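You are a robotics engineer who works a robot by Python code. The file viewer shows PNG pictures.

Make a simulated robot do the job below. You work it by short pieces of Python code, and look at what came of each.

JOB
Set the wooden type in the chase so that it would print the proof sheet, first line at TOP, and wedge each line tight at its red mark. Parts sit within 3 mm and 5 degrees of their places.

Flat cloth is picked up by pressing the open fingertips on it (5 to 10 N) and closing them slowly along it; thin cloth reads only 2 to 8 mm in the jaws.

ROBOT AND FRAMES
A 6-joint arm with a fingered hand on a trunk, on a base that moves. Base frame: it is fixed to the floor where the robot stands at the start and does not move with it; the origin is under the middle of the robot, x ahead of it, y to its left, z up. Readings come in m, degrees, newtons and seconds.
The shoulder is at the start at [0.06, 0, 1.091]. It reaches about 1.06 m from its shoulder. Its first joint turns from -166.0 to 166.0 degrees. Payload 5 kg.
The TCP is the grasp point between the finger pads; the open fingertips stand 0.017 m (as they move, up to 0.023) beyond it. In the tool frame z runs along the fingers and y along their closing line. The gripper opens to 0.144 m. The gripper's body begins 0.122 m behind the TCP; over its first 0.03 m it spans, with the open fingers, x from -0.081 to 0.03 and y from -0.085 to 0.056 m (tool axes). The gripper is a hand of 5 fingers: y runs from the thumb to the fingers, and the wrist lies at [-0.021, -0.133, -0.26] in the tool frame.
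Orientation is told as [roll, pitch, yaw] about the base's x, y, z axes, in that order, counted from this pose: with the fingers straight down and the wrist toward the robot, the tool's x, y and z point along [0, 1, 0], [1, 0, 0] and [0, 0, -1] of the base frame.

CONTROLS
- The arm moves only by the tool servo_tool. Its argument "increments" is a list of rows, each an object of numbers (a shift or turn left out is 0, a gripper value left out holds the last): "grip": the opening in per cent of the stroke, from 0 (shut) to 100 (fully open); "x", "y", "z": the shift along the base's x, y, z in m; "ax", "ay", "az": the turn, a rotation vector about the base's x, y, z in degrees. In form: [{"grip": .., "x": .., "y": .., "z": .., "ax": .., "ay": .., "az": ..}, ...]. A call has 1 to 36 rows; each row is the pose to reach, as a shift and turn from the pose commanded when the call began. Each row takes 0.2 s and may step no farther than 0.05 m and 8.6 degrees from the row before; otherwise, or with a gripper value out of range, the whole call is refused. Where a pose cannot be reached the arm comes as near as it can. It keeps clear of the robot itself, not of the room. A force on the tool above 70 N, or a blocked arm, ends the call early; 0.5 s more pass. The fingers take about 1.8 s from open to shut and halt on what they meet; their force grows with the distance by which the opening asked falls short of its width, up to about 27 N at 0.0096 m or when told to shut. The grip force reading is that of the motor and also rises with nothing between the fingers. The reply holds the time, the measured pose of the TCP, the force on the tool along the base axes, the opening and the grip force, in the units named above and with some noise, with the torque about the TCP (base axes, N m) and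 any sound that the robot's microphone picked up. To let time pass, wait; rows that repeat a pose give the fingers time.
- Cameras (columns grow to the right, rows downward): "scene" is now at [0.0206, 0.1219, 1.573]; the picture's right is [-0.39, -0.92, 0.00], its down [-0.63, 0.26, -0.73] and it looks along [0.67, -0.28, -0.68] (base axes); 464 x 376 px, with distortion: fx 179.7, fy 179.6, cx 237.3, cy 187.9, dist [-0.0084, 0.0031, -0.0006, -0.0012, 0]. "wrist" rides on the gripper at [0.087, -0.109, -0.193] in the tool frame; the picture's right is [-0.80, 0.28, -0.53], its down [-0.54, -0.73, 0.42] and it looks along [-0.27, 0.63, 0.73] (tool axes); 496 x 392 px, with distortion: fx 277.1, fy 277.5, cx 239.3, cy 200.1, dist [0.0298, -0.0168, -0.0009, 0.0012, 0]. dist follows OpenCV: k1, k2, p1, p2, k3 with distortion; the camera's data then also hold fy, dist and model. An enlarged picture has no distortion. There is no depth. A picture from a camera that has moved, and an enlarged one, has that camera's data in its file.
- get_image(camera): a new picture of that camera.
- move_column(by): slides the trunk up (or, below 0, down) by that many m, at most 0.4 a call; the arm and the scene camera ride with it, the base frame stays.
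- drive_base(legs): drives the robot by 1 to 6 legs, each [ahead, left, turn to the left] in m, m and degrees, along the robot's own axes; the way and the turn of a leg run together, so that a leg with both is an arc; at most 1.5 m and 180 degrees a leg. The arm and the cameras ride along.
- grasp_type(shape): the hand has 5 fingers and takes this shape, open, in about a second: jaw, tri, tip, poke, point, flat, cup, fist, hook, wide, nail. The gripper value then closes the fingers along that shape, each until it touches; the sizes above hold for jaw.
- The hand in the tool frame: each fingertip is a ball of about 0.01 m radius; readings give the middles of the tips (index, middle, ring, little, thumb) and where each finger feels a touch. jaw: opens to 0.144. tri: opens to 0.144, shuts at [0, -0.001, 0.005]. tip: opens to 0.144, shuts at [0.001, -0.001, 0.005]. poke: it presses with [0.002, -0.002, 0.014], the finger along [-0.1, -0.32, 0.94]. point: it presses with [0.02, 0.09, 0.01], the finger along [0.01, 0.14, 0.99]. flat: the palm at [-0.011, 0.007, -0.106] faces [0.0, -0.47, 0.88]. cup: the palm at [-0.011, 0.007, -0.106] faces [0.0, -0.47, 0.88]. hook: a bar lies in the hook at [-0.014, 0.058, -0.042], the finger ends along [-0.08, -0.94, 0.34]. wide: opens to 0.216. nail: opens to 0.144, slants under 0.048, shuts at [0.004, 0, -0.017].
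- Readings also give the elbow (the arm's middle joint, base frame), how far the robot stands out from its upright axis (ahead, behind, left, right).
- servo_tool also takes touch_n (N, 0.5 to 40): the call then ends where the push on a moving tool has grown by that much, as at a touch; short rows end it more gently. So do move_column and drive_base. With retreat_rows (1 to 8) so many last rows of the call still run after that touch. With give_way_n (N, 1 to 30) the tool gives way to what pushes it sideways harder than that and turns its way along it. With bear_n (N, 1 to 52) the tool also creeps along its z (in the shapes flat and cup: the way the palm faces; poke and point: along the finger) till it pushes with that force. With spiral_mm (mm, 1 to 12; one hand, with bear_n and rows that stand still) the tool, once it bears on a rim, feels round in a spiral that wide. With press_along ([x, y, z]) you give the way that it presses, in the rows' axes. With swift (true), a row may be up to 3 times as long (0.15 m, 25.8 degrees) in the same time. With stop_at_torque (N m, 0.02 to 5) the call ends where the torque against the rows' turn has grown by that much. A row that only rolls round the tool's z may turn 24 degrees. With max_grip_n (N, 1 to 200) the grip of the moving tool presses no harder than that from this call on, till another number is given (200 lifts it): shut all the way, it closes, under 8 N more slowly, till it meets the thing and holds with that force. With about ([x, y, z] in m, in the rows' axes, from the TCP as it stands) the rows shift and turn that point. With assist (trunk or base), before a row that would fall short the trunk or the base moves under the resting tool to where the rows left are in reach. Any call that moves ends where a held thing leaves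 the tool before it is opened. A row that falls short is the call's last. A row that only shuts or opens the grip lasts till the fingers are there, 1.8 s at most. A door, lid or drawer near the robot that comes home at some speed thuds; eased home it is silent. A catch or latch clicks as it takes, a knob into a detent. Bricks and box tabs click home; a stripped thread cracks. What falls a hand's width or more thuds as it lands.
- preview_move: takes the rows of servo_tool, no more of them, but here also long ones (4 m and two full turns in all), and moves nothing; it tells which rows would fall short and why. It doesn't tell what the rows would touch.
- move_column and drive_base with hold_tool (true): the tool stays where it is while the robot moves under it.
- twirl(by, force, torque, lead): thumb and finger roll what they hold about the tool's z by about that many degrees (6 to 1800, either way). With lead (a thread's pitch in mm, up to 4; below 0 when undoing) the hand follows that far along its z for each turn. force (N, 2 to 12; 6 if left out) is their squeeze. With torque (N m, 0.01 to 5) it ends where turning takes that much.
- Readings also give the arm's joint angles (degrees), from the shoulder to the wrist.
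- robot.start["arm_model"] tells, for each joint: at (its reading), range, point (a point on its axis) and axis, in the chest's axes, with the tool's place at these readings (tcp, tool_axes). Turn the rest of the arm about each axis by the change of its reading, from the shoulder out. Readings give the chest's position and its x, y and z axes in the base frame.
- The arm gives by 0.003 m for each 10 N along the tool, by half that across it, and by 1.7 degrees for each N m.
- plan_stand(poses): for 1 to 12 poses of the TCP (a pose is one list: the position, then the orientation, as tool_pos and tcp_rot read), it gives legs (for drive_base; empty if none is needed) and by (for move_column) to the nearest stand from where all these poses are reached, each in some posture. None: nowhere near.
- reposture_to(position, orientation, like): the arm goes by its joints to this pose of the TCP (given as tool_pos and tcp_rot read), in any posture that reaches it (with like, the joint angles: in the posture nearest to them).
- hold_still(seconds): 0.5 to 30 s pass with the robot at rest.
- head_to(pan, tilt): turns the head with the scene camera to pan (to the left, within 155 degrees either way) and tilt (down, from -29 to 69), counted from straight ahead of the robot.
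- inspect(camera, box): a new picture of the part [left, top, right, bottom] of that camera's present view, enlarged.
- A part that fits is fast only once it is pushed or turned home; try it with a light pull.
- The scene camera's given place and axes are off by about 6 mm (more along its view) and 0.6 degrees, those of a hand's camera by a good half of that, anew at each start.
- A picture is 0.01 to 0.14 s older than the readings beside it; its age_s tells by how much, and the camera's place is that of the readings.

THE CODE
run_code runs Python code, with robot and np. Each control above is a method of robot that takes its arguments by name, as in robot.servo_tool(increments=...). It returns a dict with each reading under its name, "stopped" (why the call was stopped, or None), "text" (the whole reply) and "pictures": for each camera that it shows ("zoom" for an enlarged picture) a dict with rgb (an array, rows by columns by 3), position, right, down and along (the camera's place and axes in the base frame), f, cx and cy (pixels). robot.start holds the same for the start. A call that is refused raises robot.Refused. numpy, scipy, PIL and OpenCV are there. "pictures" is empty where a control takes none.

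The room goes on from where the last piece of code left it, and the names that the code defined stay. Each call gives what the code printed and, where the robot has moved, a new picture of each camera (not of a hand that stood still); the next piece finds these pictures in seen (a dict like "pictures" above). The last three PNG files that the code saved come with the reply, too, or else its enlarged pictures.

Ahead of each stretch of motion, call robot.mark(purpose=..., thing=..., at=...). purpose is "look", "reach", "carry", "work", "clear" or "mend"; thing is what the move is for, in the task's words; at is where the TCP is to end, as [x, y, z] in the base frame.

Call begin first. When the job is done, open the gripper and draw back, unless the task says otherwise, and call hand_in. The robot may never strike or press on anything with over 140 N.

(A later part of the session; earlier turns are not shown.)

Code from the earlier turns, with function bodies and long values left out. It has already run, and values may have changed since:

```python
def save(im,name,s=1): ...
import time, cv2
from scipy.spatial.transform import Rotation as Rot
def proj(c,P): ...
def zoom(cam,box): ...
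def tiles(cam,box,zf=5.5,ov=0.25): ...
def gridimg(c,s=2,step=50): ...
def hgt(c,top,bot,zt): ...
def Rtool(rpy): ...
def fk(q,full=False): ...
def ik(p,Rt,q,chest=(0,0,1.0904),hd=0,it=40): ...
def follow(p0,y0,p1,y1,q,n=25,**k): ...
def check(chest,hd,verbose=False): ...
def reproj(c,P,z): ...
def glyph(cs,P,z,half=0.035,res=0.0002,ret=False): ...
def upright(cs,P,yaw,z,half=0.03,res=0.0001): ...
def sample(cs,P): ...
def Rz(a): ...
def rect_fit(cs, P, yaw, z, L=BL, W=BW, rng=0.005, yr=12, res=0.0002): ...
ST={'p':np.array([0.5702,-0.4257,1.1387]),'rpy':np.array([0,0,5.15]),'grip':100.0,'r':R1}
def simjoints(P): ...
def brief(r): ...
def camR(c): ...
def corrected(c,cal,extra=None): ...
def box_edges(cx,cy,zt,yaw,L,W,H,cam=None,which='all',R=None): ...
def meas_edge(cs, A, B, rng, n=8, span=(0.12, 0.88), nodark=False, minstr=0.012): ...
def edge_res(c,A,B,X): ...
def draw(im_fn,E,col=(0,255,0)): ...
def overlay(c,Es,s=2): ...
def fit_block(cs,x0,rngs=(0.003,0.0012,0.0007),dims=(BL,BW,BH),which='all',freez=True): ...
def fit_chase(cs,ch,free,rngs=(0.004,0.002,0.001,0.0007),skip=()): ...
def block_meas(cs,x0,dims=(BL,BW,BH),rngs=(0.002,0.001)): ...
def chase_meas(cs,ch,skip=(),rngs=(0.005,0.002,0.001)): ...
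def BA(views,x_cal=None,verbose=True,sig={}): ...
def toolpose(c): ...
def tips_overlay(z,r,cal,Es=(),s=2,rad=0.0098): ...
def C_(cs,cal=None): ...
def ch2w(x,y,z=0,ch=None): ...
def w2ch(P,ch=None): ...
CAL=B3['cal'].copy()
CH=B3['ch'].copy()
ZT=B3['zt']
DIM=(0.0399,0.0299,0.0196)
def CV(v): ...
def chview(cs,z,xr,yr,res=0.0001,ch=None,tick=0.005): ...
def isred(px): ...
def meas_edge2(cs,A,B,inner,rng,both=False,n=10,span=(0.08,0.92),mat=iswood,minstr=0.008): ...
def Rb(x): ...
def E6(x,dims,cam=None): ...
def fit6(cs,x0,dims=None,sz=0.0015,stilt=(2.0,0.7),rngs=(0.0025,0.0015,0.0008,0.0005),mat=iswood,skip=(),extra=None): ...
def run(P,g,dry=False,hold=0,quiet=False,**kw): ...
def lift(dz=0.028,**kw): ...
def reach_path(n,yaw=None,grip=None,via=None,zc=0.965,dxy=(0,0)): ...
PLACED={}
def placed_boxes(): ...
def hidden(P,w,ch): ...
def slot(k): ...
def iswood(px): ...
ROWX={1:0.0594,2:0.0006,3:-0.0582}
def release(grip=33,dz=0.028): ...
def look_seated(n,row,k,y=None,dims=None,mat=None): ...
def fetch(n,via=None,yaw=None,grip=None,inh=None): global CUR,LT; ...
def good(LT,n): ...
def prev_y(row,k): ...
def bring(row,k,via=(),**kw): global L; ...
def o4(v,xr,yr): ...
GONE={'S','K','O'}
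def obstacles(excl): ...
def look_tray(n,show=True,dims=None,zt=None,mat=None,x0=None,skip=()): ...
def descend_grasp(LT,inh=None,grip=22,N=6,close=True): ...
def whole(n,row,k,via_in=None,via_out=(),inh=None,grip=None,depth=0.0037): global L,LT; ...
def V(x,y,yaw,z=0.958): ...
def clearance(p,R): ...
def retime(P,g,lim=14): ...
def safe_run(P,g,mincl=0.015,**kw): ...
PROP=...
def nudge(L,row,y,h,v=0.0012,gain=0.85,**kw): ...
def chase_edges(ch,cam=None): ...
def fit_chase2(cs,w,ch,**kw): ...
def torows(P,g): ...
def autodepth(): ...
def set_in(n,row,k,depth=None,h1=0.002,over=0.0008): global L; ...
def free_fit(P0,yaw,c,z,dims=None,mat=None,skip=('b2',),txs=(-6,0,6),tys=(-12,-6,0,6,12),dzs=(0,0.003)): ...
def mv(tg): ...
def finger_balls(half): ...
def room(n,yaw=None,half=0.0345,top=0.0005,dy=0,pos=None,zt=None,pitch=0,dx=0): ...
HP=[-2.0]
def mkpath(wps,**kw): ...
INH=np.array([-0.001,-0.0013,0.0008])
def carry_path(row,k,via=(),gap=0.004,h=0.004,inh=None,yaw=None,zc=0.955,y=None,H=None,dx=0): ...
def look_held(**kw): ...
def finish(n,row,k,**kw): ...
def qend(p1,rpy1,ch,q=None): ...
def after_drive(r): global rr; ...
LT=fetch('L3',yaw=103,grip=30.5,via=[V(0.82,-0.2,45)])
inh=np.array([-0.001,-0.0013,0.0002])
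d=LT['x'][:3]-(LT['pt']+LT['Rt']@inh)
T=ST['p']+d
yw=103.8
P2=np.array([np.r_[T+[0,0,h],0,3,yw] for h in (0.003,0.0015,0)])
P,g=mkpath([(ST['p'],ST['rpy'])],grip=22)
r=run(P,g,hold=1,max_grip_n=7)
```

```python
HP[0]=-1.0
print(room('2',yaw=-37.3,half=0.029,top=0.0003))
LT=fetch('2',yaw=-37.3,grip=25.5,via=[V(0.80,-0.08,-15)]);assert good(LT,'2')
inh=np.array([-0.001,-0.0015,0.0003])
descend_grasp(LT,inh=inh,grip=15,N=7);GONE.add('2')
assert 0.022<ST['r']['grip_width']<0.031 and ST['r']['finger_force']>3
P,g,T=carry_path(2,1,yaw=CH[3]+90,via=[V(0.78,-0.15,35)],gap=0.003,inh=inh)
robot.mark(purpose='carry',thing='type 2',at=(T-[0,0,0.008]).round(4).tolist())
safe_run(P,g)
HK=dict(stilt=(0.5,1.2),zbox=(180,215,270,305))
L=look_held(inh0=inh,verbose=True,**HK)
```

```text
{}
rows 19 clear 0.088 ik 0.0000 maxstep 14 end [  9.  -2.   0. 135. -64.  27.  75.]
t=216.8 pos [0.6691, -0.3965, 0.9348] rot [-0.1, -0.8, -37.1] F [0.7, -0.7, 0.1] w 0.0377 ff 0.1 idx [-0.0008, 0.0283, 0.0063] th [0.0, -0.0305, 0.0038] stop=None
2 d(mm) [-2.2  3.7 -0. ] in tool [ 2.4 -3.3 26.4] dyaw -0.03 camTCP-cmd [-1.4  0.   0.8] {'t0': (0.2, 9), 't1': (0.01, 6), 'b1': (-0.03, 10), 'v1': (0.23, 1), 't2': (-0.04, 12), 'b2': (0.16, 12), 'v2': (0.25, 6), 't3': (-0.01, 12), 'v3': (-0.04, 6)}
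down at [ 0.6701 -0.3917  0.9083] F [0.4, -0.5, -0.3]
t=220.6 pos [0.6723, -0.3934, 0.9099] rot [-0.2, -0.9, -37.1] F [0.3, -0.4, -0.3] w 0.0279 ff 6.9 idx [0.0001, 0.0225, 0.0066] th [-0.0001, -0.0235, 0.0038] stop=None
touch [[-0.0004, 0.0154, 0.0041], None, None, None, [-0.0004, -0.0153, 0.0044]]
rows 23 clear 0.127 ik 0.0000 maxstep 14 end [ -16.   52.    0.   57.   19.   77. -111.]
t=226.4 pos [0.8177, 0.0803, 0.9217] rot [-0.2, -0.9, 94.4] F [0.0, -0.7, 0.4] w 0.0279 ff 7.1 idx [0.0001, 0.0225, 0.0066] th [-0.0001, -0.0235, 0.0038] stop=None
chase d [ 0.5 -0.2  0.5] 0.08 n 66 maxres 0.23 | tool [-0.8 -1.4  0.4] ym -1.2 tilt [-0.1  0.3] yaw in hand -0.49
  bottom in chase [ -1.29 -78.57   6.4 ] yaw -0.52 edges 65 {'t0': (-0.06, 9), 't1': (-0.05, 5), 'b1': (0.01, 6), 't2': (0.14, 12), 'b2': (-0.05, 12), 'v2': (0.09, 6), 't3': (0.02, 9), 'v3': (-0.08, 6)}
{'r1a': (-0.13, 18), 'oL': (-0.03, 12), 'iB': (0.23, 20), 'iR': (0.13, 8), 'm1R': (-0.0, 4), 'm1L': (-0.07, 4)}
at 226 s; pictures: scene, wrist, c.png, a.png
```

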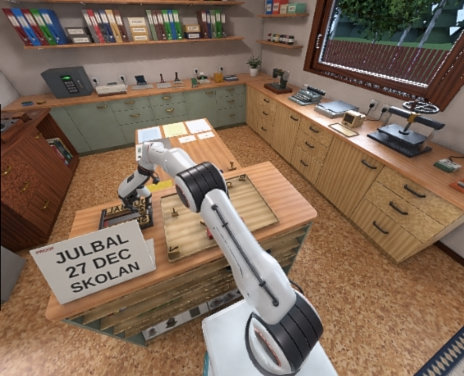

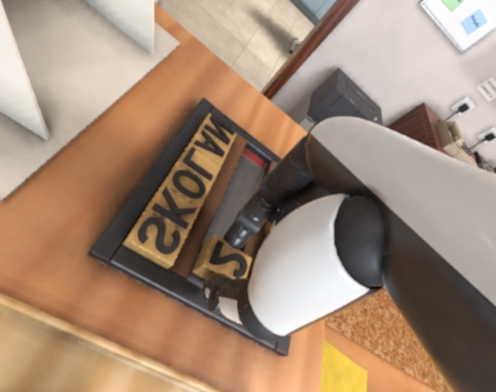

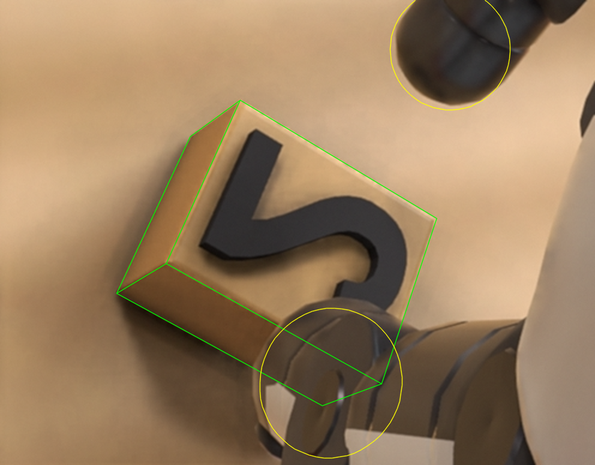

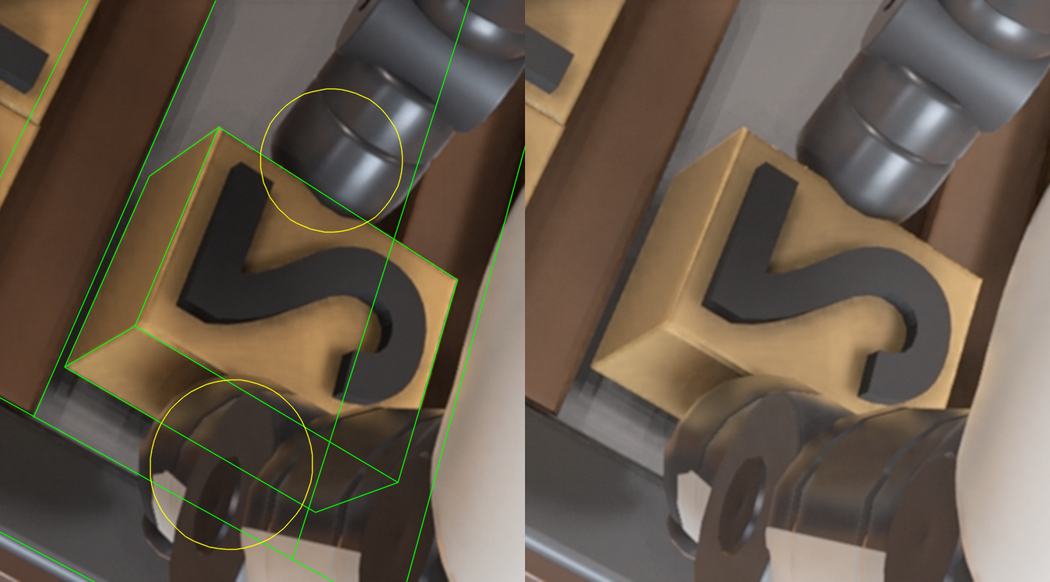

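```python
nudge(L,2,slot(1)+0.0015,0.002,quiet=True);L=look_held(inh0=L['inh'],dyaw=L['dyaw'],**HK)
ok=set_in('2',2,1,depth=0.003,over=0.0002);print(L['q'],ST['r']['grip_width'],ST['r'].get('touch'))
if ok and ST['r']['grip_width']>0.025 and L['q']>=20:
    y=L['b'][1];release(grip=25.5);look_seated('2',2,1,y=y);HK={}
```

```text
nudge [ 1.6 -2.1 -4.4] 0.0
chase d [ 0.2 -1.1 -0. ] 0.05 n 67 maxres 0.2 | tool [-0.8 -1.5  0.3] ym -1.2 tilt [-0.   0.5] yaw in hand -0.25
  bottom in chase [  0.41 -82.21   1.84] yaw -0.27 edges 65 {}
nudge [ 0.2  2.5 -0.3] 0.0
chase d [-0.1 -1.1 -0.5] 0.02 n 67 maxres 0.21 | tool [-0.6 -1.7 -0. ] ym -1.7 tilt [0.  0.1] yaw in hand -0.55
  bottom in chase [  0.78 -79.96   1.68] yaw -0.59 edges 64 {}
t=230.0 pos [0.8198, 0.078, 0.9111] rot [0.0, -0.9, 94.9] F [-0.3, 0.1, 0.0] w 0.0281 ff 6.9 idx [0.0001, 0.0225, 0.0066] th [0.0007, -0.0246, 0.004] stop=None
chase d [ 1.4  0.1 -1.7] 0.05 n 65 maxres 0.17 | tool [ 0.7 -1.6 -0.9] ym -1.7 tilt [ 0.6 -1.7] yaw in hand 0.03
  bottom in chase [ -0.68 -82.43  -2.12] yaw 0.50 edges 66 {}
engaged False
19 0.0281 [[0.0005, 0.0153, 0.0043], None, None, None, [0.0011, -0.015, 0.0039]]
at 230 s; pictures: scene, wrist, a.png
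```

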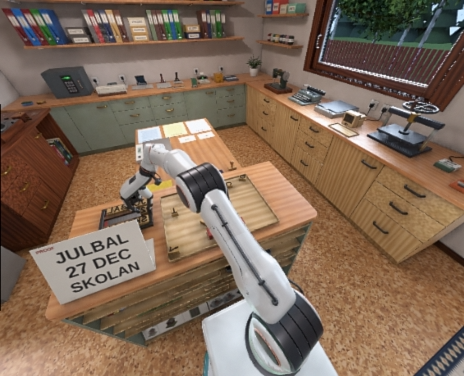

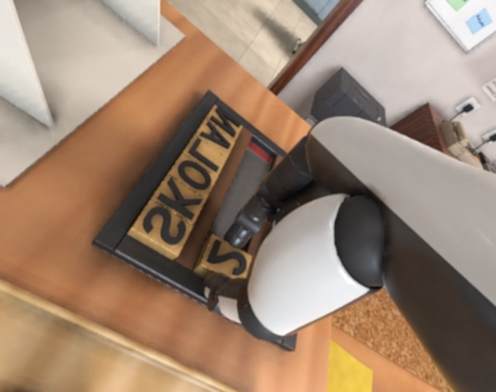

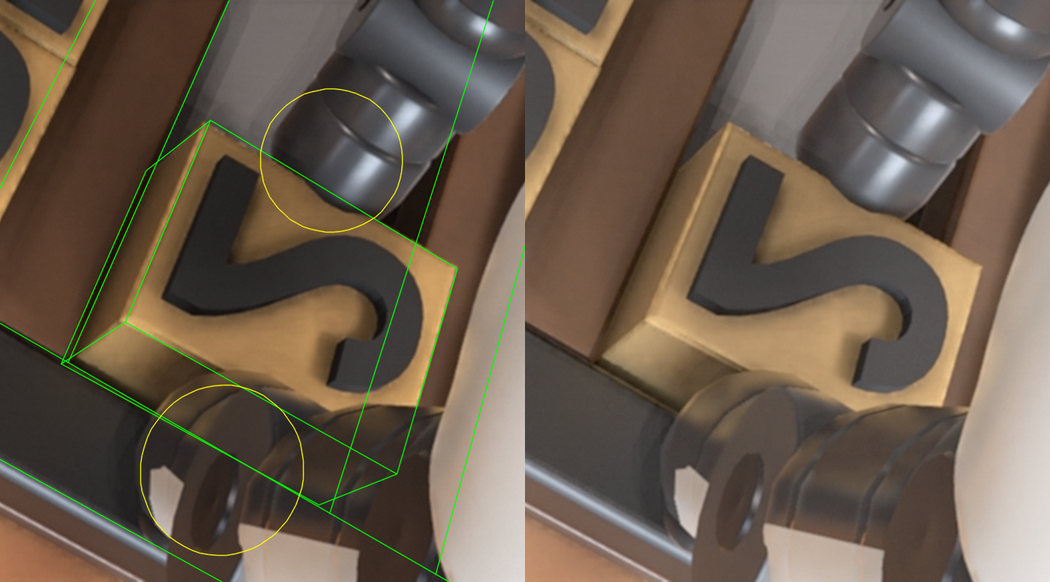

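```python
x=free_fit(L['x'][:3],L['c'][3],L['c'],L['z'],txs=(0,),tys=(-9,-6,-3,0),dzs=(-0.001,0,0.001),skip=('b2',))
E=E6(x,DIM)
for k in ('b0','b2'): print(k,(w2ch(E[k][0],L['c'])*1e3).round(1),(w2ch(E[k][1],L['c'])*1e3).round(1))
print((L['Rt'].T@(x[:3]-L['pt'])*1e3).round(1))
z=L['z'];save(np.hstack([overlay(corrected(z,CAL),[E6(x,DIM,z['position'])])[:,100:800],(255*(gridimg(z)[:,100:800]/255.)**0.6)]),'a.png')
s=robot.get_image(camera='scene')['pictures']['scene'];uv=proj(s,x[:3])
save(gridimg(zoom('scene',[uv[0]-20,uv[1]-18,uv[0]+20,uv[1]+14])),'b.png')
```

```text
53 yaw 0.1 tilt [-0.5 -4.7] top [ -1.7 -82.6  17.4] {'t0': (-0.03, 9), 't1': (0.01, 4), 'b1': (0.06, 7), 't2': (0.01, 12), 'v2': (0.08, 6), 't3': (0.01, 9), 'v3': (0.07, 6)}
53 yaw 0.1 tilt [-0.5 -4.7] top [ -1.7 -82.6  17.4] {'t0': (-0.03, 9), 't1': (0.01, 4), 'b1': (0.08, 7), 't2': (0.02, 12), 'v2': (0.08, 6), 't3': (0.01, 9), 'v3': (0.06, 6)}
53 yaw 0.1 tilt [-0.6 -4.6] top [ -1.8 -82.7  17.6] {'t0': (-0.01, 9), 't1': (0.01, 4), 'b1': (0.09, 7), 't2': (0.03, 12), 'v2': (0.08, 6), 't3': (0.01, 9), 'v3': (0.04, 6)}
53 yaw 0.1 tilt [-0.3 -4.8] top [ -1.6 -82.5  17.2] {'t0': (-0.04, 9), 't1': (0.01, 4), 'b1': (0.13, 7), 't2': (-0.0, 12), 'v2': (0.07, 6), 't3': (0.03, 9), 'v3': (0.09, 6)}
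b0 [ 19.8 -67.8  -0.6] [ 19.8 -97.7  -0.4]
b2 [-20.  -97.7  -3.7] [-20.  -67.8  -3.9]
[ 1.2 -1.5 -0.8]
at 230 s; pictures: a.png, b.png
```

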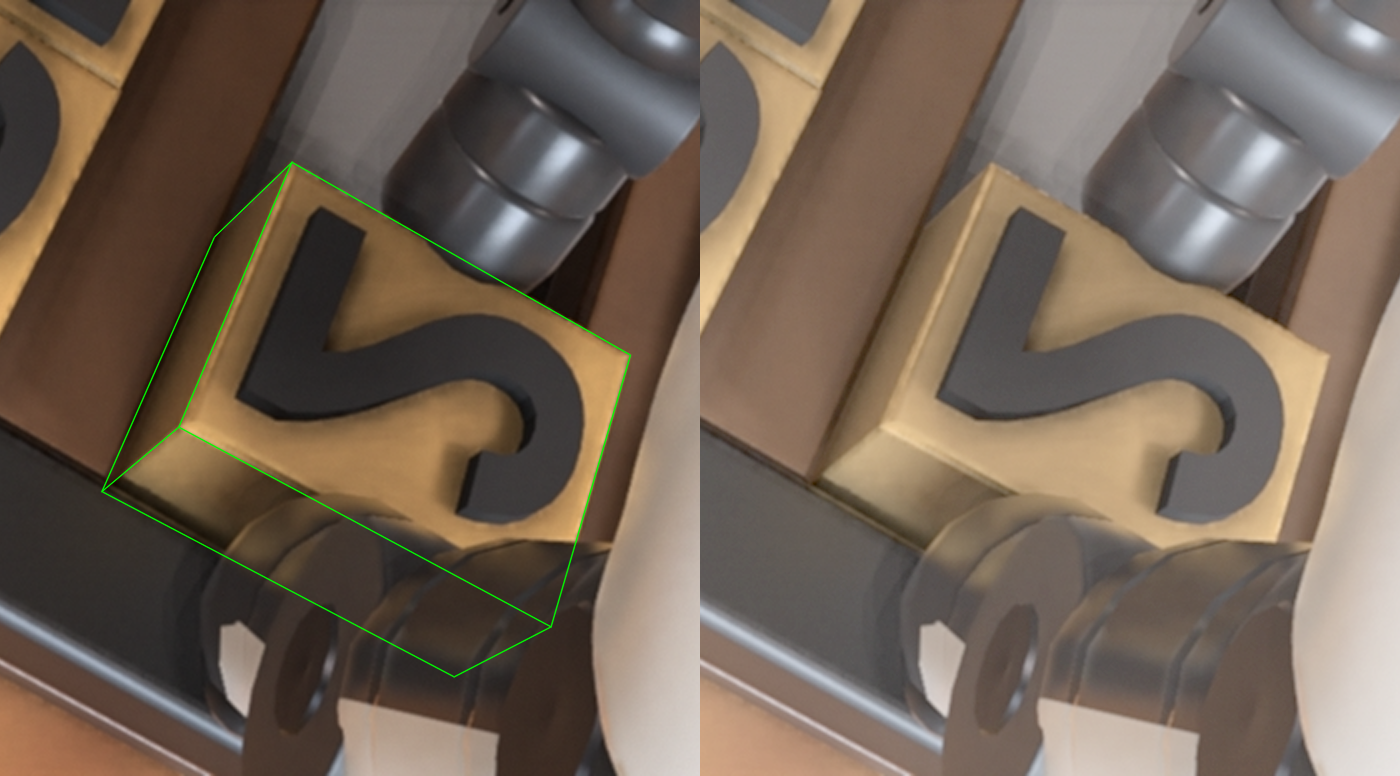

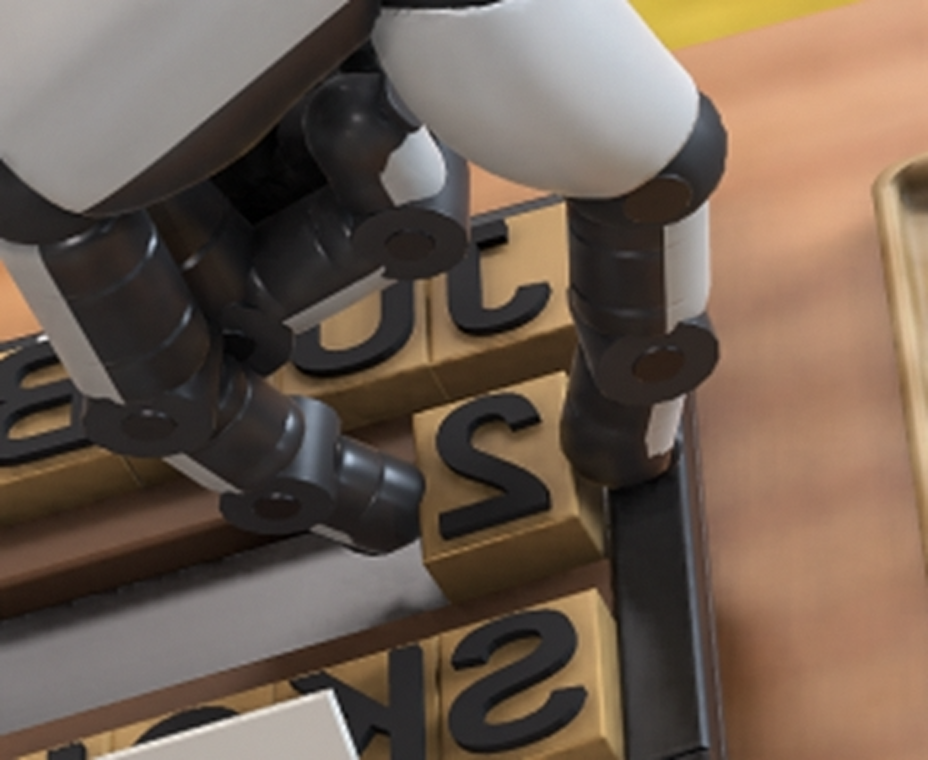

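```python
P,g=mkpath([(ST['p']+[0,0,-0.0012],ST['rpy'])],nmin=2);run(P,g)
release(grip=25.5);look_seated('2',2,1,y=-0.082);HK={}
```

```text
t=230.5 pos [0.8199, 0.0775, 0.9113] rot [0.0, -0.9, 94.9] F [-1.4, 1.4, 2.8] w 0.0265 ff 7.5 idx [0.0003, 0.0228, 0.0067] th [0.0007, -0.0246, 0.004] stop=None
t=232.2 pos [0.8191, 0.0761, 0.9377] rot [0.0, -0.9, 94.9] F [0.0, 0.3, 0.3] w 0.0382 ff 0.1 idx [0.001, 0.0287, 0.0061] th [0.0011, -0.0297, 0.0041] stop=None
2 seated top [  0.59 -81.5    9.97] slot -82.0 yaw 0.8 {'t0': (-0.03, 9), 't1': (-0.4, 6), 'v1': (0.37, 1), 't2': (-0.33, 12), 'v2': (0.29, 4), 't3': (-0.0, 12), 'v3': (0.11, 6)}
at 232 s; pictures: scene, wrist, b.png
```

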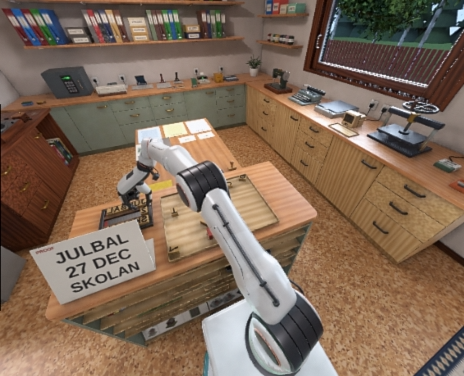

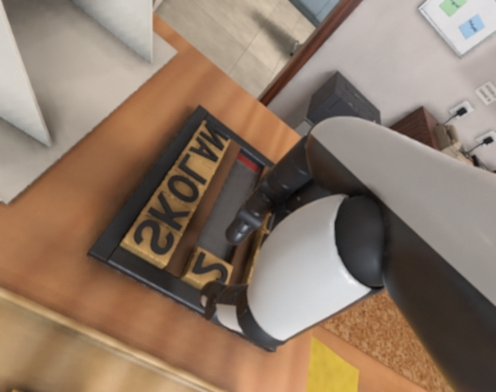

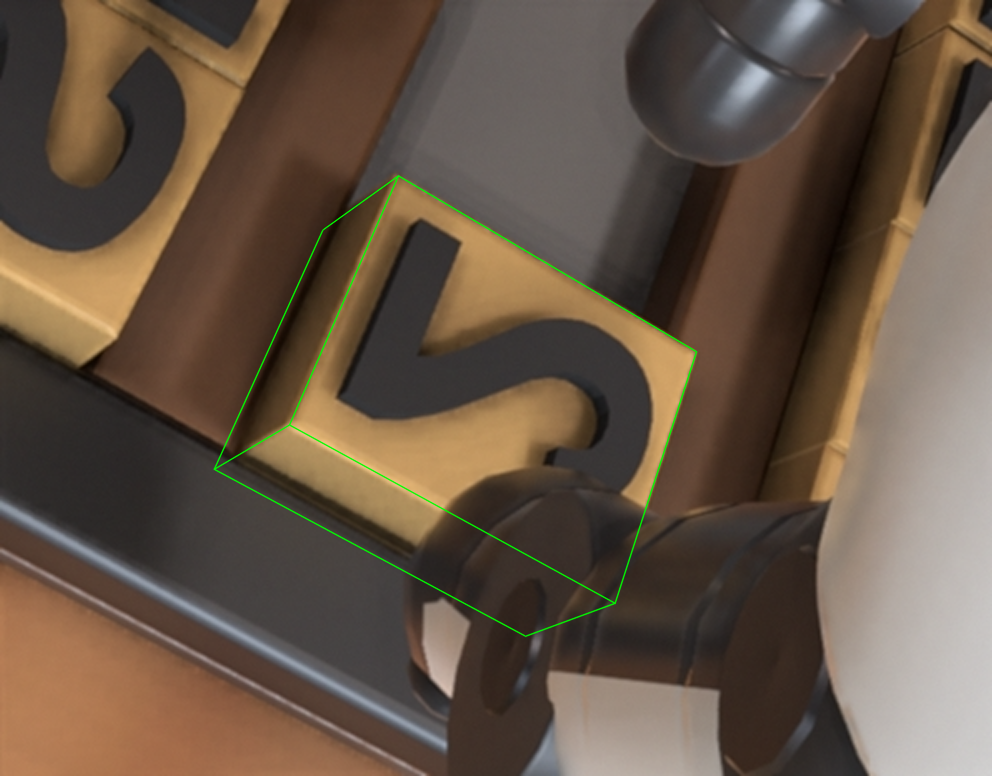

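```python
HP[0]=-3.0
P,g=reach_path('7',grip=30.5,via=[V(0.76,-0.06,90),V(0.62,-0.075,85)],dxy=(0.001,-0.001));P,g=retime(P,g);run(P,g,dry=True)
print([round(clearance(k[:3],Rtool(k[3:])),3) for k in P])
for pt_ in (-3,-5,-8): print(pt_,[round(clearance(np.array([0.567,-0.0505,z_]),Rtool([0,pt_,83.4])),4) for z_ in (0.91,0.92,0.934,0.95,0.965)])
for rl in (-8,8): print('roll',rl,[round(clearance(np.array([0.567,-0.0505,z_]),Rtool([rl,-3,83.4])),4) for z_ in (0.91,0.92,0.934,0.95,0.965)])
```

```text
rows 11 clear 0.003 ikerr 0.0000 maxstep [ 3.  6.  0. 10.  3.  4.  3.] end [ -10.    5.    0.  129.   43.   53. -123.] min j6 53.0
every row is in reach
[np.float64(0.14), np.float64(0.146), np.float64(0.129), np.float64(0.115), np.float64(0.095), np.float64(0.066), np.float64(0.052), np.float64(0.035), np.float64(0.009), np.float64(0.003), np.float64(0.005)]
-3 [np.float64(0.0087), np.float64(0.0065), np.float64(0.0042), np.float64(0.0022), np.float64(0.0038)]
-5 [np.float64(0.0096), np.float64(0.0078), np.float64(0.0049), np.float64(0.0036), np.float64(0.0056)]
-8 [np.float64(0.0114), np.float64(0.009), np.float64(0.0063), np.float64(0.006), np.float64(0.0085)]
roll -8 [np.float64(0.0052), np.float64(0.0041), np.float64(0.0018), np.float64(0.0016), np.float64(0.005)]
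roll 8 [np.float64(0.0124), np.float64(0.0102), np.float64(0.0073), np.float64(0.0037), np.float64(0.0033)]
at 232 s; pictures: scene, wrist
```

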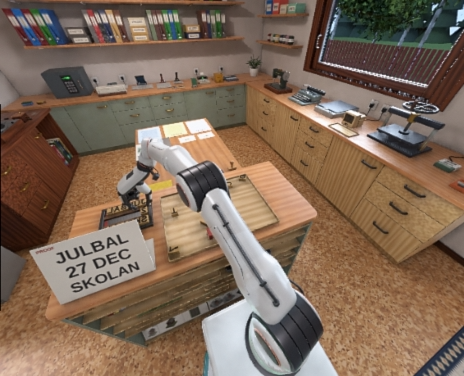

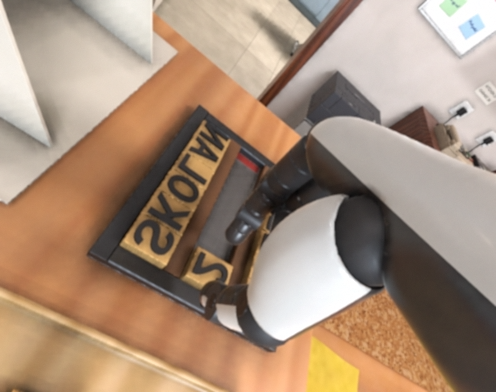

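```python
s=robot.get_image(camera='scene')['pictures']['scene'];wv=robot.get_image(camera='wrist')['pictures']['wrist'];pt,Rt=toolpose(wv)
uv=proj(s,pt+[0,0,0.06]);zs=zoom('scene',[uv[0]-38,uv[1]-32,uv[0]+38,uv[1]+32])
ys=np.arange(0.11,-0.11,-0.0002);zs_=np.arange(-0.19,0.04,0.0002);Zg,Yg=np.meshgrid(zs_,ys,indexing='ij')
Q=pt+np.stack([np.full_like(Yg,0.0),Yg,Zg],-1)@Rt.T
im=(255*(sample([zs],Q)/255.)**0.7).astype(np.uint8).copy()
for y in np.arange(-0.1,0.11,0.02):
    c_=int((0.11-y)/0.0002);cv2.line(im,(c_,0),(c_,im.shape[0]),(0,255,255),1);cv2.putText(im,'%d'%round(y*1e3),(c_+2,12),0,0.45,(0,255,255),1)
for zz in np.arange(-0.18,0.04,0.02): cv2.putText(im,'_%d'%round(zz*1e3),(0,int((zz+0.19)/0.0002)),0,0.45,(0,255,255),1)
for k in (0,4):
    f=ST['r']['fingertips'][k];cv2.circle(im,(int((0.11-f[1])/0.0002),int((f[2]+0.19)/0.0002)),5,(255,0,0),-1)
save(im,'a.png');print(ST['r']['fingertips'])
```

```text
[[0.001, 0.0287, 0.0061], [-0.0117, -0.0052, -0.0694], [-0.0346, -0.0111, -0.0819], [-0.0512, -0.0108, -0.0886], [0.0011, -0.0297, 0.0041]]
at 232 s; pictures: a.png
```

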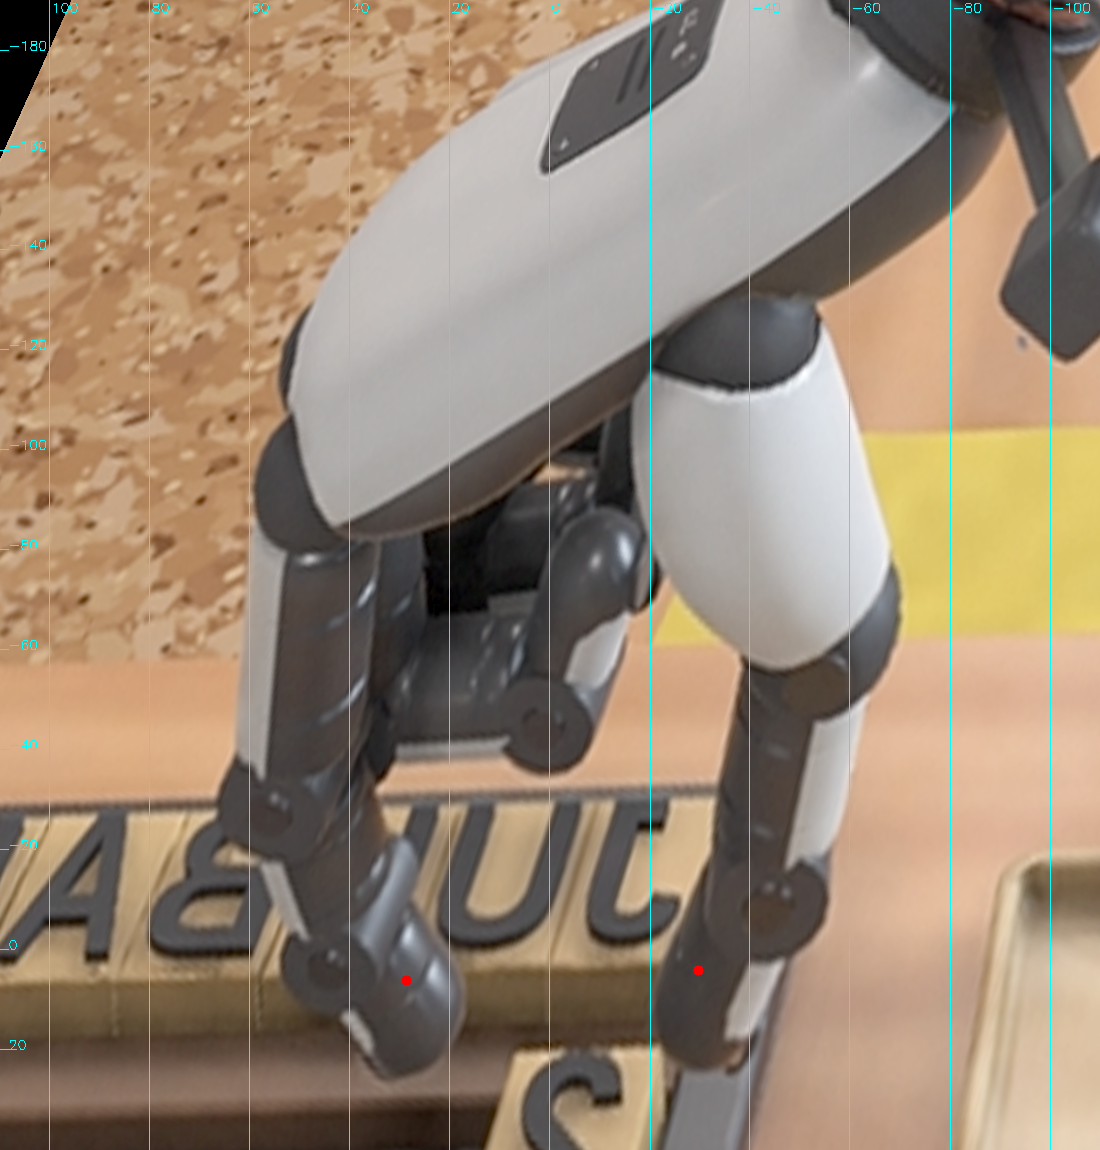

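```python
def clearance(p,R):
    q=(PROP-p)@R
    def box(lo,hi): return np.linalg.norm(np.maximum(np.maximum(np.array(lo)-q,q-np.array(hi)),0),axis=1).min()
    def sph(c,r): return (np.linalg.norm(q-np.array(c),axis=1)-r).min()
    def cap(a,b,r): return min(sph(np.array(a)*(1-s)+np.array(b)*s,r) for s in np.linspace(0,1,6))
    return min(box((-0.082,-0.094,-0.135),(0.034,0.056,-0.10)),box((-0.082,-0.094,-0.184),(0.034,0.045,-0.135)),box((-0.075,-0.03,-0.10),(-0.005,0.055,-0.04)),
      cap((0,0.0345,0.006),(0,0.061,-0.035),0.011),cap((0,0.061,-0.035),(0.008,0.050,-0.10),0.013),cap((0,-0.035,0.005),(0.005,-0.075,-0.10),0.02),
      sph((0.087,-0.114,-0.203),0.025),sph((-0.021,-0.133,-0.26),0.07),sph((-0.021,-0.085,-0.196),0.05))
CUR='type 7';robot.mark(purpose='reach',thing=CUR,at=[0.567,-0.051,0.91])
P,g=mkpath([V(0.76,-0.06,90,0.95),V(0.60,-0.075,84,0.945),(np.array([0.567,-0.051,0.934]),83.4)],grip=30.5,blend=0.03,gspan=(0.2,0.6))
print([round(clearance(k[:3],Rtool(k[3:])),3) for k in P],[round(clearance(np.array([0.567,-0.0505,z_]),Rtool([0,-3,83.4])),4) for z_ in (0.91,0.92,0.934,0.95)])
safe_run(P,g,mincl=0.011);LT=look_tray('7')
s=robot.get_image(camera='scene')['pictures']['scene'];uv=proj(s,ST['p']+[0,0.03,0.06]);save(gridimg(zoom('scene',[uv[0]-45,uv[1]-40,uv[0]+45,uv[1]+40])),'a.png')
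```

```text
[np.float64(0.139), np.float64(0.147), np.float64(0.13), np.float64(0.117), np.float64(0.101), np.float64(0.074), np.float64(0.056), np.float64(0.051), np.float64(0.036), np.float64(0.02), np.float64(0.013)] [np.float64(0.0157), np.float64(0.0142), np.float64(0.0121), np.float64(0.0111)]
rows 11 clear 0.013 ik 0.0000 maxstep 9 end [ -10.    5.    0.  129.   43.   53. -123.]
t=235.6 pos [0.5671, -0.0492, 0.932] rot [0.1, -2.7, 83.4] F [-0.2, -0.3, -0.4] w 0.0433 ff 0.1 idx [0.0011, 0.0315, 0.0066] th [0.0005, -0.0325, 0.0043] stop=None
7 d(mm) [ 1.3  1.  -1.7] in tool [ 0.2 -1.1 26.1] dyaw -0.14 camTCP-cmd [ 0.4  1.4 -1.3] {'t0': (0.15, 12), 'v0': (0.13, 6), 't1': (-0.01, 10), 't2': (-0.26, 6), 'b2': (0.06, 8), 'v2': (-0.17, 2), 't3': (-0.02, 12), 'b3': (0.02, 7), 'v3': (-0.07, 6)}
at 236 s; pictures: scene, wrist, c.png, a.png
```

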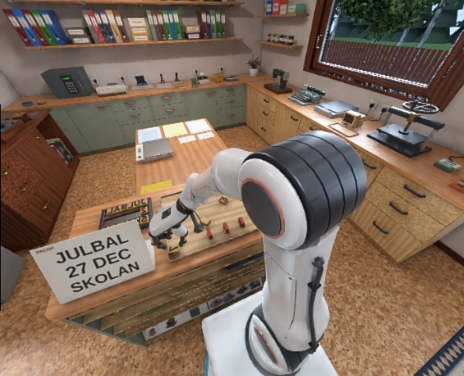

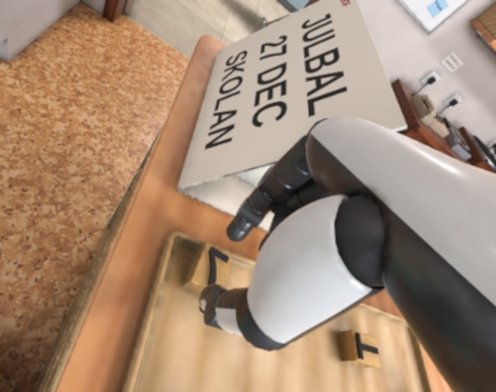

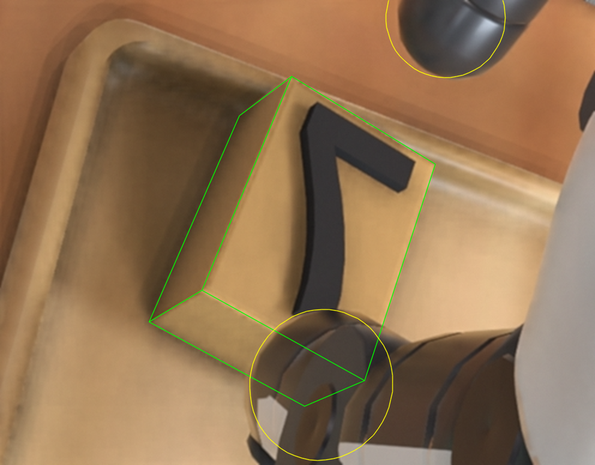

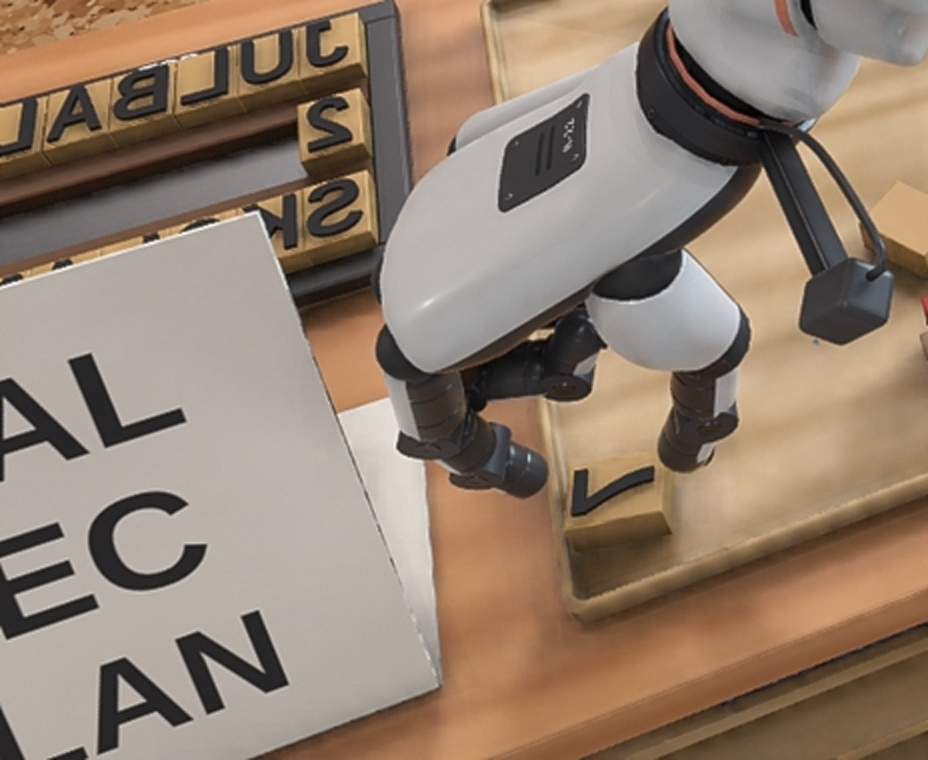

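```python
def down_guard(LT,inh,yw=None,wv=0.6):
    d=LT['x'][:3]-(LT['pt']+LT['Rt']@inh);T=ST['p']+d;T[2]=wv*T[2]+(1-wv)*(ZT+inh[2]+0.0002);yw=ST['rpy'][2]+LT['dy'] if yw is None else yw
    P,g=mkpath([(T+[0,0,0.012],yw),(T+[0,0,0.005],yw)],v=0.011,blend=0.003,ease=False)
    P2=np.array([np.r_[T+[0,0,h],0,HP[0],yw] for h in (0.002,0)])
    r=run(np.vstack([P,P2]),np.full(len(P)+2,ST['grip']),touch_n=4);print(T,r.get('touch'));return r
down_guard(LT,np.array([-0.001,-0.0013,0.0016]));LT2=look_tray('7')
```

```text
t=237.2 pos [0.5669, -0.0517, 0.9098] rot [0.1, -2.7, 83.4] F [0.4, -1.0, 0.4] w 0.0434 ff 0.0 idx [0.0011, 0.0315, 0.0066] th [0.0005, -0.0325, 0.0043] stop=None
[ 0.5659 -0.0495  0.9098] None
7 d(mm) [-0.4  0.4  0.2] in tool [-0.2  0.6  1.5] dyaw 0.14 camTCP-cmd [-0.7 -1.1  0.2] {'t0': (0.01, 12), 'v0': (0.12, 6), 't1': (-0.01, 12), 't2': (-0.22, 12), 'b2': (0.05, 6), 'v2': (0.38, 3), 't3': (0.03, 12), 'b3': (0.44, 8), 'v3': (0.1, 6)}
at 237 s; pictures: scene, wrist, c.png
```

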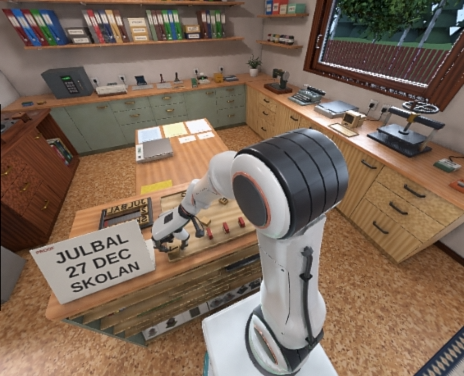

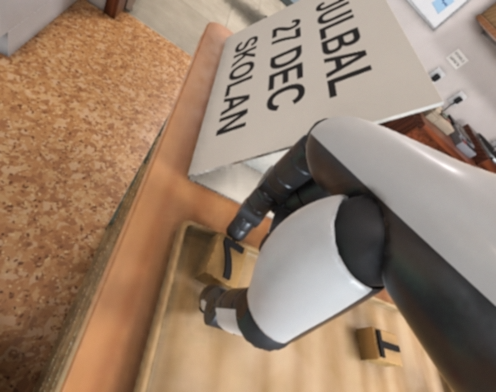

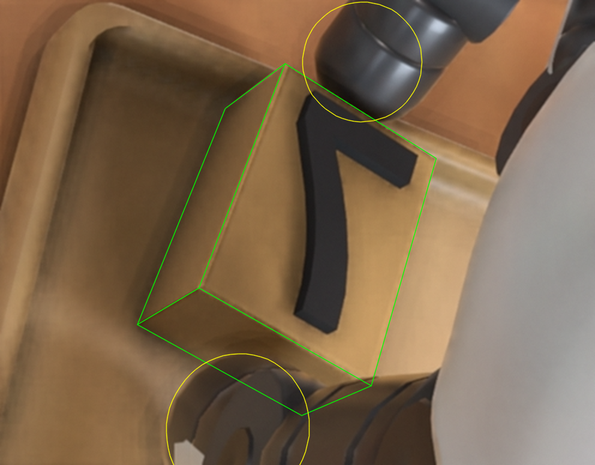

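```python
def look_held(inh0=None,dyaw=0,sz=0.001,show=True,dims=None,mat=None,verbose=False,skip=(),stilt=(1.2,1.0),yprior=True,zbox=(185,215,270,305),tilt0=(0,0),multi=False):
    inh0=INH if inh0 is None else inh0;mat=iswood if mat is None else mat
    w=corrected(robot.get_image(camera='wrist')['pictures']['wrist'],CAL)
    C=proj(w,np.array([ch2w(a,b) for a in(-0.097,0.097) for b in (-0.115,0.115)]))
    box=[max(0,C[:,0].min()-5),max(0,C[:,1].min()-5),min(400,C[:,0].max()+5),min(392,C[:,1].max()+5)]
    ts=tiles('wrist',box,zf=3.2);z=zoom('wrist',zbox);pt,Rt=toolpose(z)
    c,rc=fit_chase2(C_(ts),w,CH)
    ty=np.degrees(np.arctan2(Rt[1,1],Rt[0,1]));ty=(ty-CH[3]+45)%90-45+CH[3]
    dims=DIM if dims is None else dims;ft=ST['r']['fingertips'];ym=(ft[0][1]+ft[4][1])/2-0.00065
    ex=(lambda y:[((Rt.T@(y[:3]-pt))[1]-ym)/0.0004]) if yprior else None
    best=None
    for dt in ([(0,0),(0,4),(0,-4),(5,0),(-5,0)] if multi else [(0,0)]):
        x,rs=fit6(C_([z]),[*(pt+Rt@np.array(inh0)),ty+dyaw,tilt0[0]+dt[0],tilt0[1]+dt[1]],sz=sz,dims=dims,mat=mat,skip=skip,stilt=(3,3) if multi else stilt,extra=ex)
        q=sum(v[1] for v in rs.values() if abs(v[0])<0.3)
        if best is None or q>best[0]+3: best=(q,x,rs)
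    q,x,rs=best
    b=w2ch(x[:3]-Rb(x)@[0,0,dims[2]],c);E=E6(x,dims);F=w2ch((E['b0'][0]+E['b0'][1])/2,c);Nn=w2ch((E['b2'][0]+E['b2'][1])/2,c)
    print('chase d',((c-CH)[:3]*1e3).round(1),'%.2f'%(c-CH)[3],'n',sum(v[1] for v in rc.values()),'maxres',max(abs(v[0]) for v in rc.values()),'| tool',(Rt.T@(x[:3]-pt)*1e3).round(1),'ym %.1f'%(ym*1e3),'tilt',x[4:].round(1),'yaw in hand %.2f'%(x[3]-ty))
    print('  bottom',(b*1e3).round(2),'far',(F[[0,2]]*1e3).round(1),'near',(Nn[[0,2]]*1e3).round(1),'yaw %.2f'%(x[3]-c[3]),'q',q,{k:v for k,v in rs.items() if verbose or abs(v[0])>0.3})
    if verbose: print(rc)
    if show:
        a=tips_overlay(z,ST['r'],CAL,[E6(x,dims,z['position']),chase_edges(c)]);save(np.hstack([a[:,120:820],(255*(gridimg(z)[:,120:820]/255.)**0.75)]),'a.png',0.85)
    return dict(c=c,x=x,b=b,F=F,N=Nn,q=q,yaw=x[3]-c[3],pt=pt,Rt=Rt,z=z,ts=ts,inh=Rt.T@(x[:3]-pt),dyaw=x[3]-ty,w=w)
TILT=4.0
def bring_mid(k,via,inh,first=None,h=0.0075):
    global L
    assert ST['r']['grip_width']>0.033 and ST['r']['finger_force']>2.5
    pk=HP[0];HP[0]=pk+TILT;yaw=CH[3];y=prev_y(2,k)+0.003
    top=ch2w(ROWX[2]-0.0008,y,h)+Rz(yaw)@Rot.from_euler('y',TILT,degrees=True).apply([0,0,DIM[2]])
    T=top-Rtool([0,HP[0],yaw])@inh+np.array([0,-0.0008,0.0002]);p=ST['p'];zc=0.955
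    w=[(np.array([p[0],p[1],zc]) if first is None else first,ST['rpy'].copy())]+list(via)+[(np.array([T[0],T[1],zc]),yaw),(T,yaw)]
    P,g=mkpath(w,blend=0.022)
    robot.mark(purpose='carry',thing=CUR,at=(T-[0,0,0.008]).round(4).tolist())
    safe_run(P,g,mincl=0.011);L=look_held(inh0=inh,tilt0=(0,TILT),verbose=True);return L
P,g=mkpath([(ST['p'],ST['rpy'])],grip=22);r=run(P,g,hold=1,max_grip_n=6);print(r.get('touch'));GONE.add('7')
t=r.get('touch');assert t[0][2]<0.011 and abs(r['contact_force'][2])<3
L=bring_mid(2,[V(0.66,-0.075,62),V(0.78,-0.02,30)],np.array([-0.0002,-0.0013,0.0015]),first=ST['p']+[0.005,-0.016,0.04])
```

```text
t=238.5 pos [0.5677, -0.0506, 0.9103] rot [0.1, -2.9, 83.4] F [0.8, 1.3, 2.3] w 0.0373 ff 6.0 idx [0.0, 0.0283, 0.0058] th [-0.0002, -0.0298, 0.0036] stop=None
[[0.0, 0.0232, 0.0099], None, None, None, [-0.0002, -0.0191, 0.0039]]
rows 17 clear 0.018 ik 0.0000 maxstep 14 end [-32.  38.   0.  80. -44.  41.  46.]
t=243.0 pos [0.8184, 0.1085, 0.9225] rot [0.1, 1.1, 4.4] F [0.1, 0.7, -0.2] w 0.0368 ff 3.2 idx [0.0, 0.0283, 0.0058] th [-0.0002, -0.0295, 0.0043] stop=None
chase d [-0.  -0.2 -0.5] 0.03 n 110 maxres 0.25 | tool [ 0.1 -1.4  0.6] ym -1.2 tilt [0.2 4. ] yaw in hand -0.17
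  bottom [  0.58 -49.95   5.72] far [20.5  4.3] near [-19.3   7.1] yaw -0.25 q 54 {'t0': (0.0, 11), 'v0': (0.01, 6), 't1': (-0.08, 11), 't2': (0.04, 5), 'b2': (-0.21, 4), 't3': (0.43, 12), 'b3': (-0.08, 12), 'v3': (-0.13, 5)}
{'r0a': (-0.05, 14), 'r0b': (0.16, 13), 'r1a': (-0.05, 14), 'oT': (0.02, 15), 'oL': (0.05, 13), 'iB': (0.02, 18), 'm0L': (-0.25, 4), 'm0T': (-0.08, 2), 'm1R': (0.04, 4), 'm1L': (-0.22, 4), 'm1T': (-0.07, 4), 'm2T': (-0.17, 3), 'oR': (-0.05, 2)}
at 243 s; pictures: scene, wrist, a.png
```

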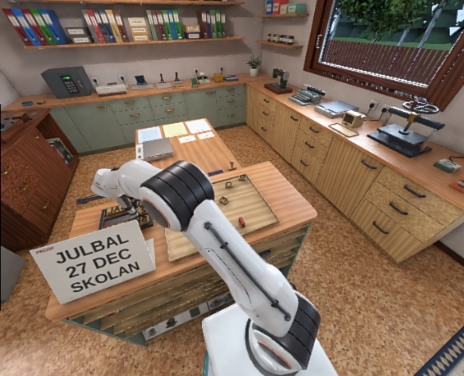

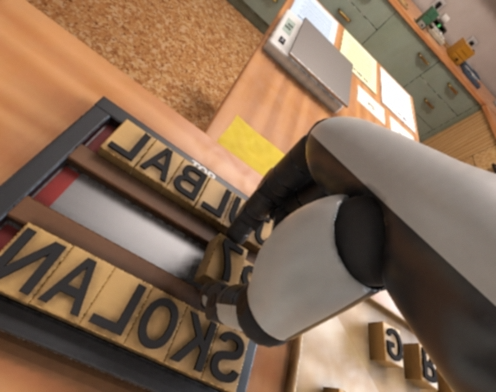

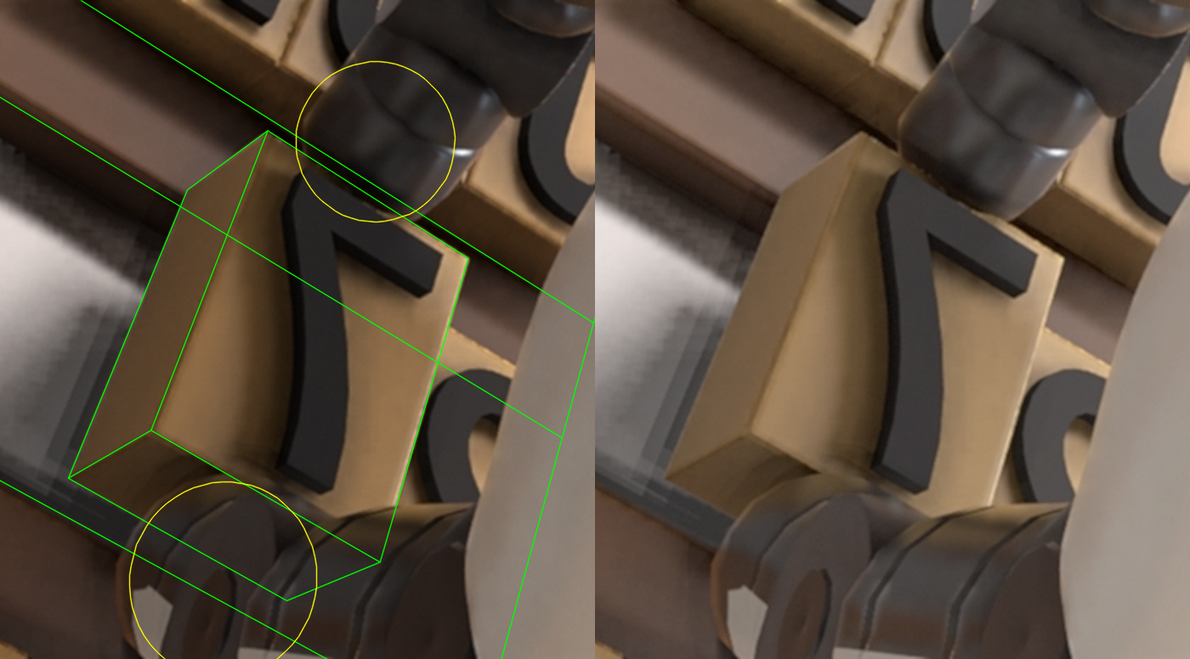

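```python
import inspect as _i
print(PLACED,HK,TILT,INH,DIM,CH)
L=look_held(inh0=L['inh'],dyaw=L['dyaw'],tilt0=(0,4))
```

```text
{'S': (3, -0.0818, (0.0399, 0.0299, 0.0196)), 'K': (3, np.float64(-0.050306423151002984), (0.0399, 0.0299, 0.0196)), 'O': (3, np.float64(-0.020719164300288), (0.0399, 0.0299, 0.0196)), 'L2': (3, np.float64(0.00808222279548864), (0.0399, 0.0299, 0.0196)), 'A1': (3, np.float64(0.039327423800183614), (0.0399, 0.0299, 0.0196)), 'N': (3, np.float64(0.06751305091392927), (0.0399, 0.0299, 0.0196)), 'J': (1, -0.0822, (0.0399, 0.0299, 0.0196)), 'U': (1, -0.052, (0.0399, 0.0299, 0.0196)), 'L1': (1, -0.0214, (0.0399, 0.0299, 0.0196)), 'B': (1, np.float64(0.00958364542709473), (0.0399, 0.0299, 0.0196)), 'A2': (1, np.float64(0.03872935482045579), (0.0399, 0.0299, 0.0196)), 'L3': (1, np.float64(0.06881256304342295), (0.0399, 0.0299, 0.0196)), '2': (2, np.float64(-0.08149878620235262), (0.0399, 0.0299, 0.0196))} {} 4.0 [-0.001  -0.0013  0.0008] (0.0399, 0.0299, 0.0196) [ 0.8118  0.1582  0.8965  4.4038  0.1964  0.041   0.0178  0.0155  0.0092 -0.0002  0.0003  0.0134  0.0365]
chase d [-0.  -0.2 -0.5] 0.03 n 110 maxres 0.25 | tool [ 0.3 -1.6  0.3] ym -1.2 tilt [-0.   4.1] yaw in hand -0.25
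  bottom [  0.42 -49.87   6.  ] far [20.3  4.6] near [-19.5   7.4] yaw -0.33 q 54 {'t3': (0.47, 12)}
at 243 s; pictures: a.png
```

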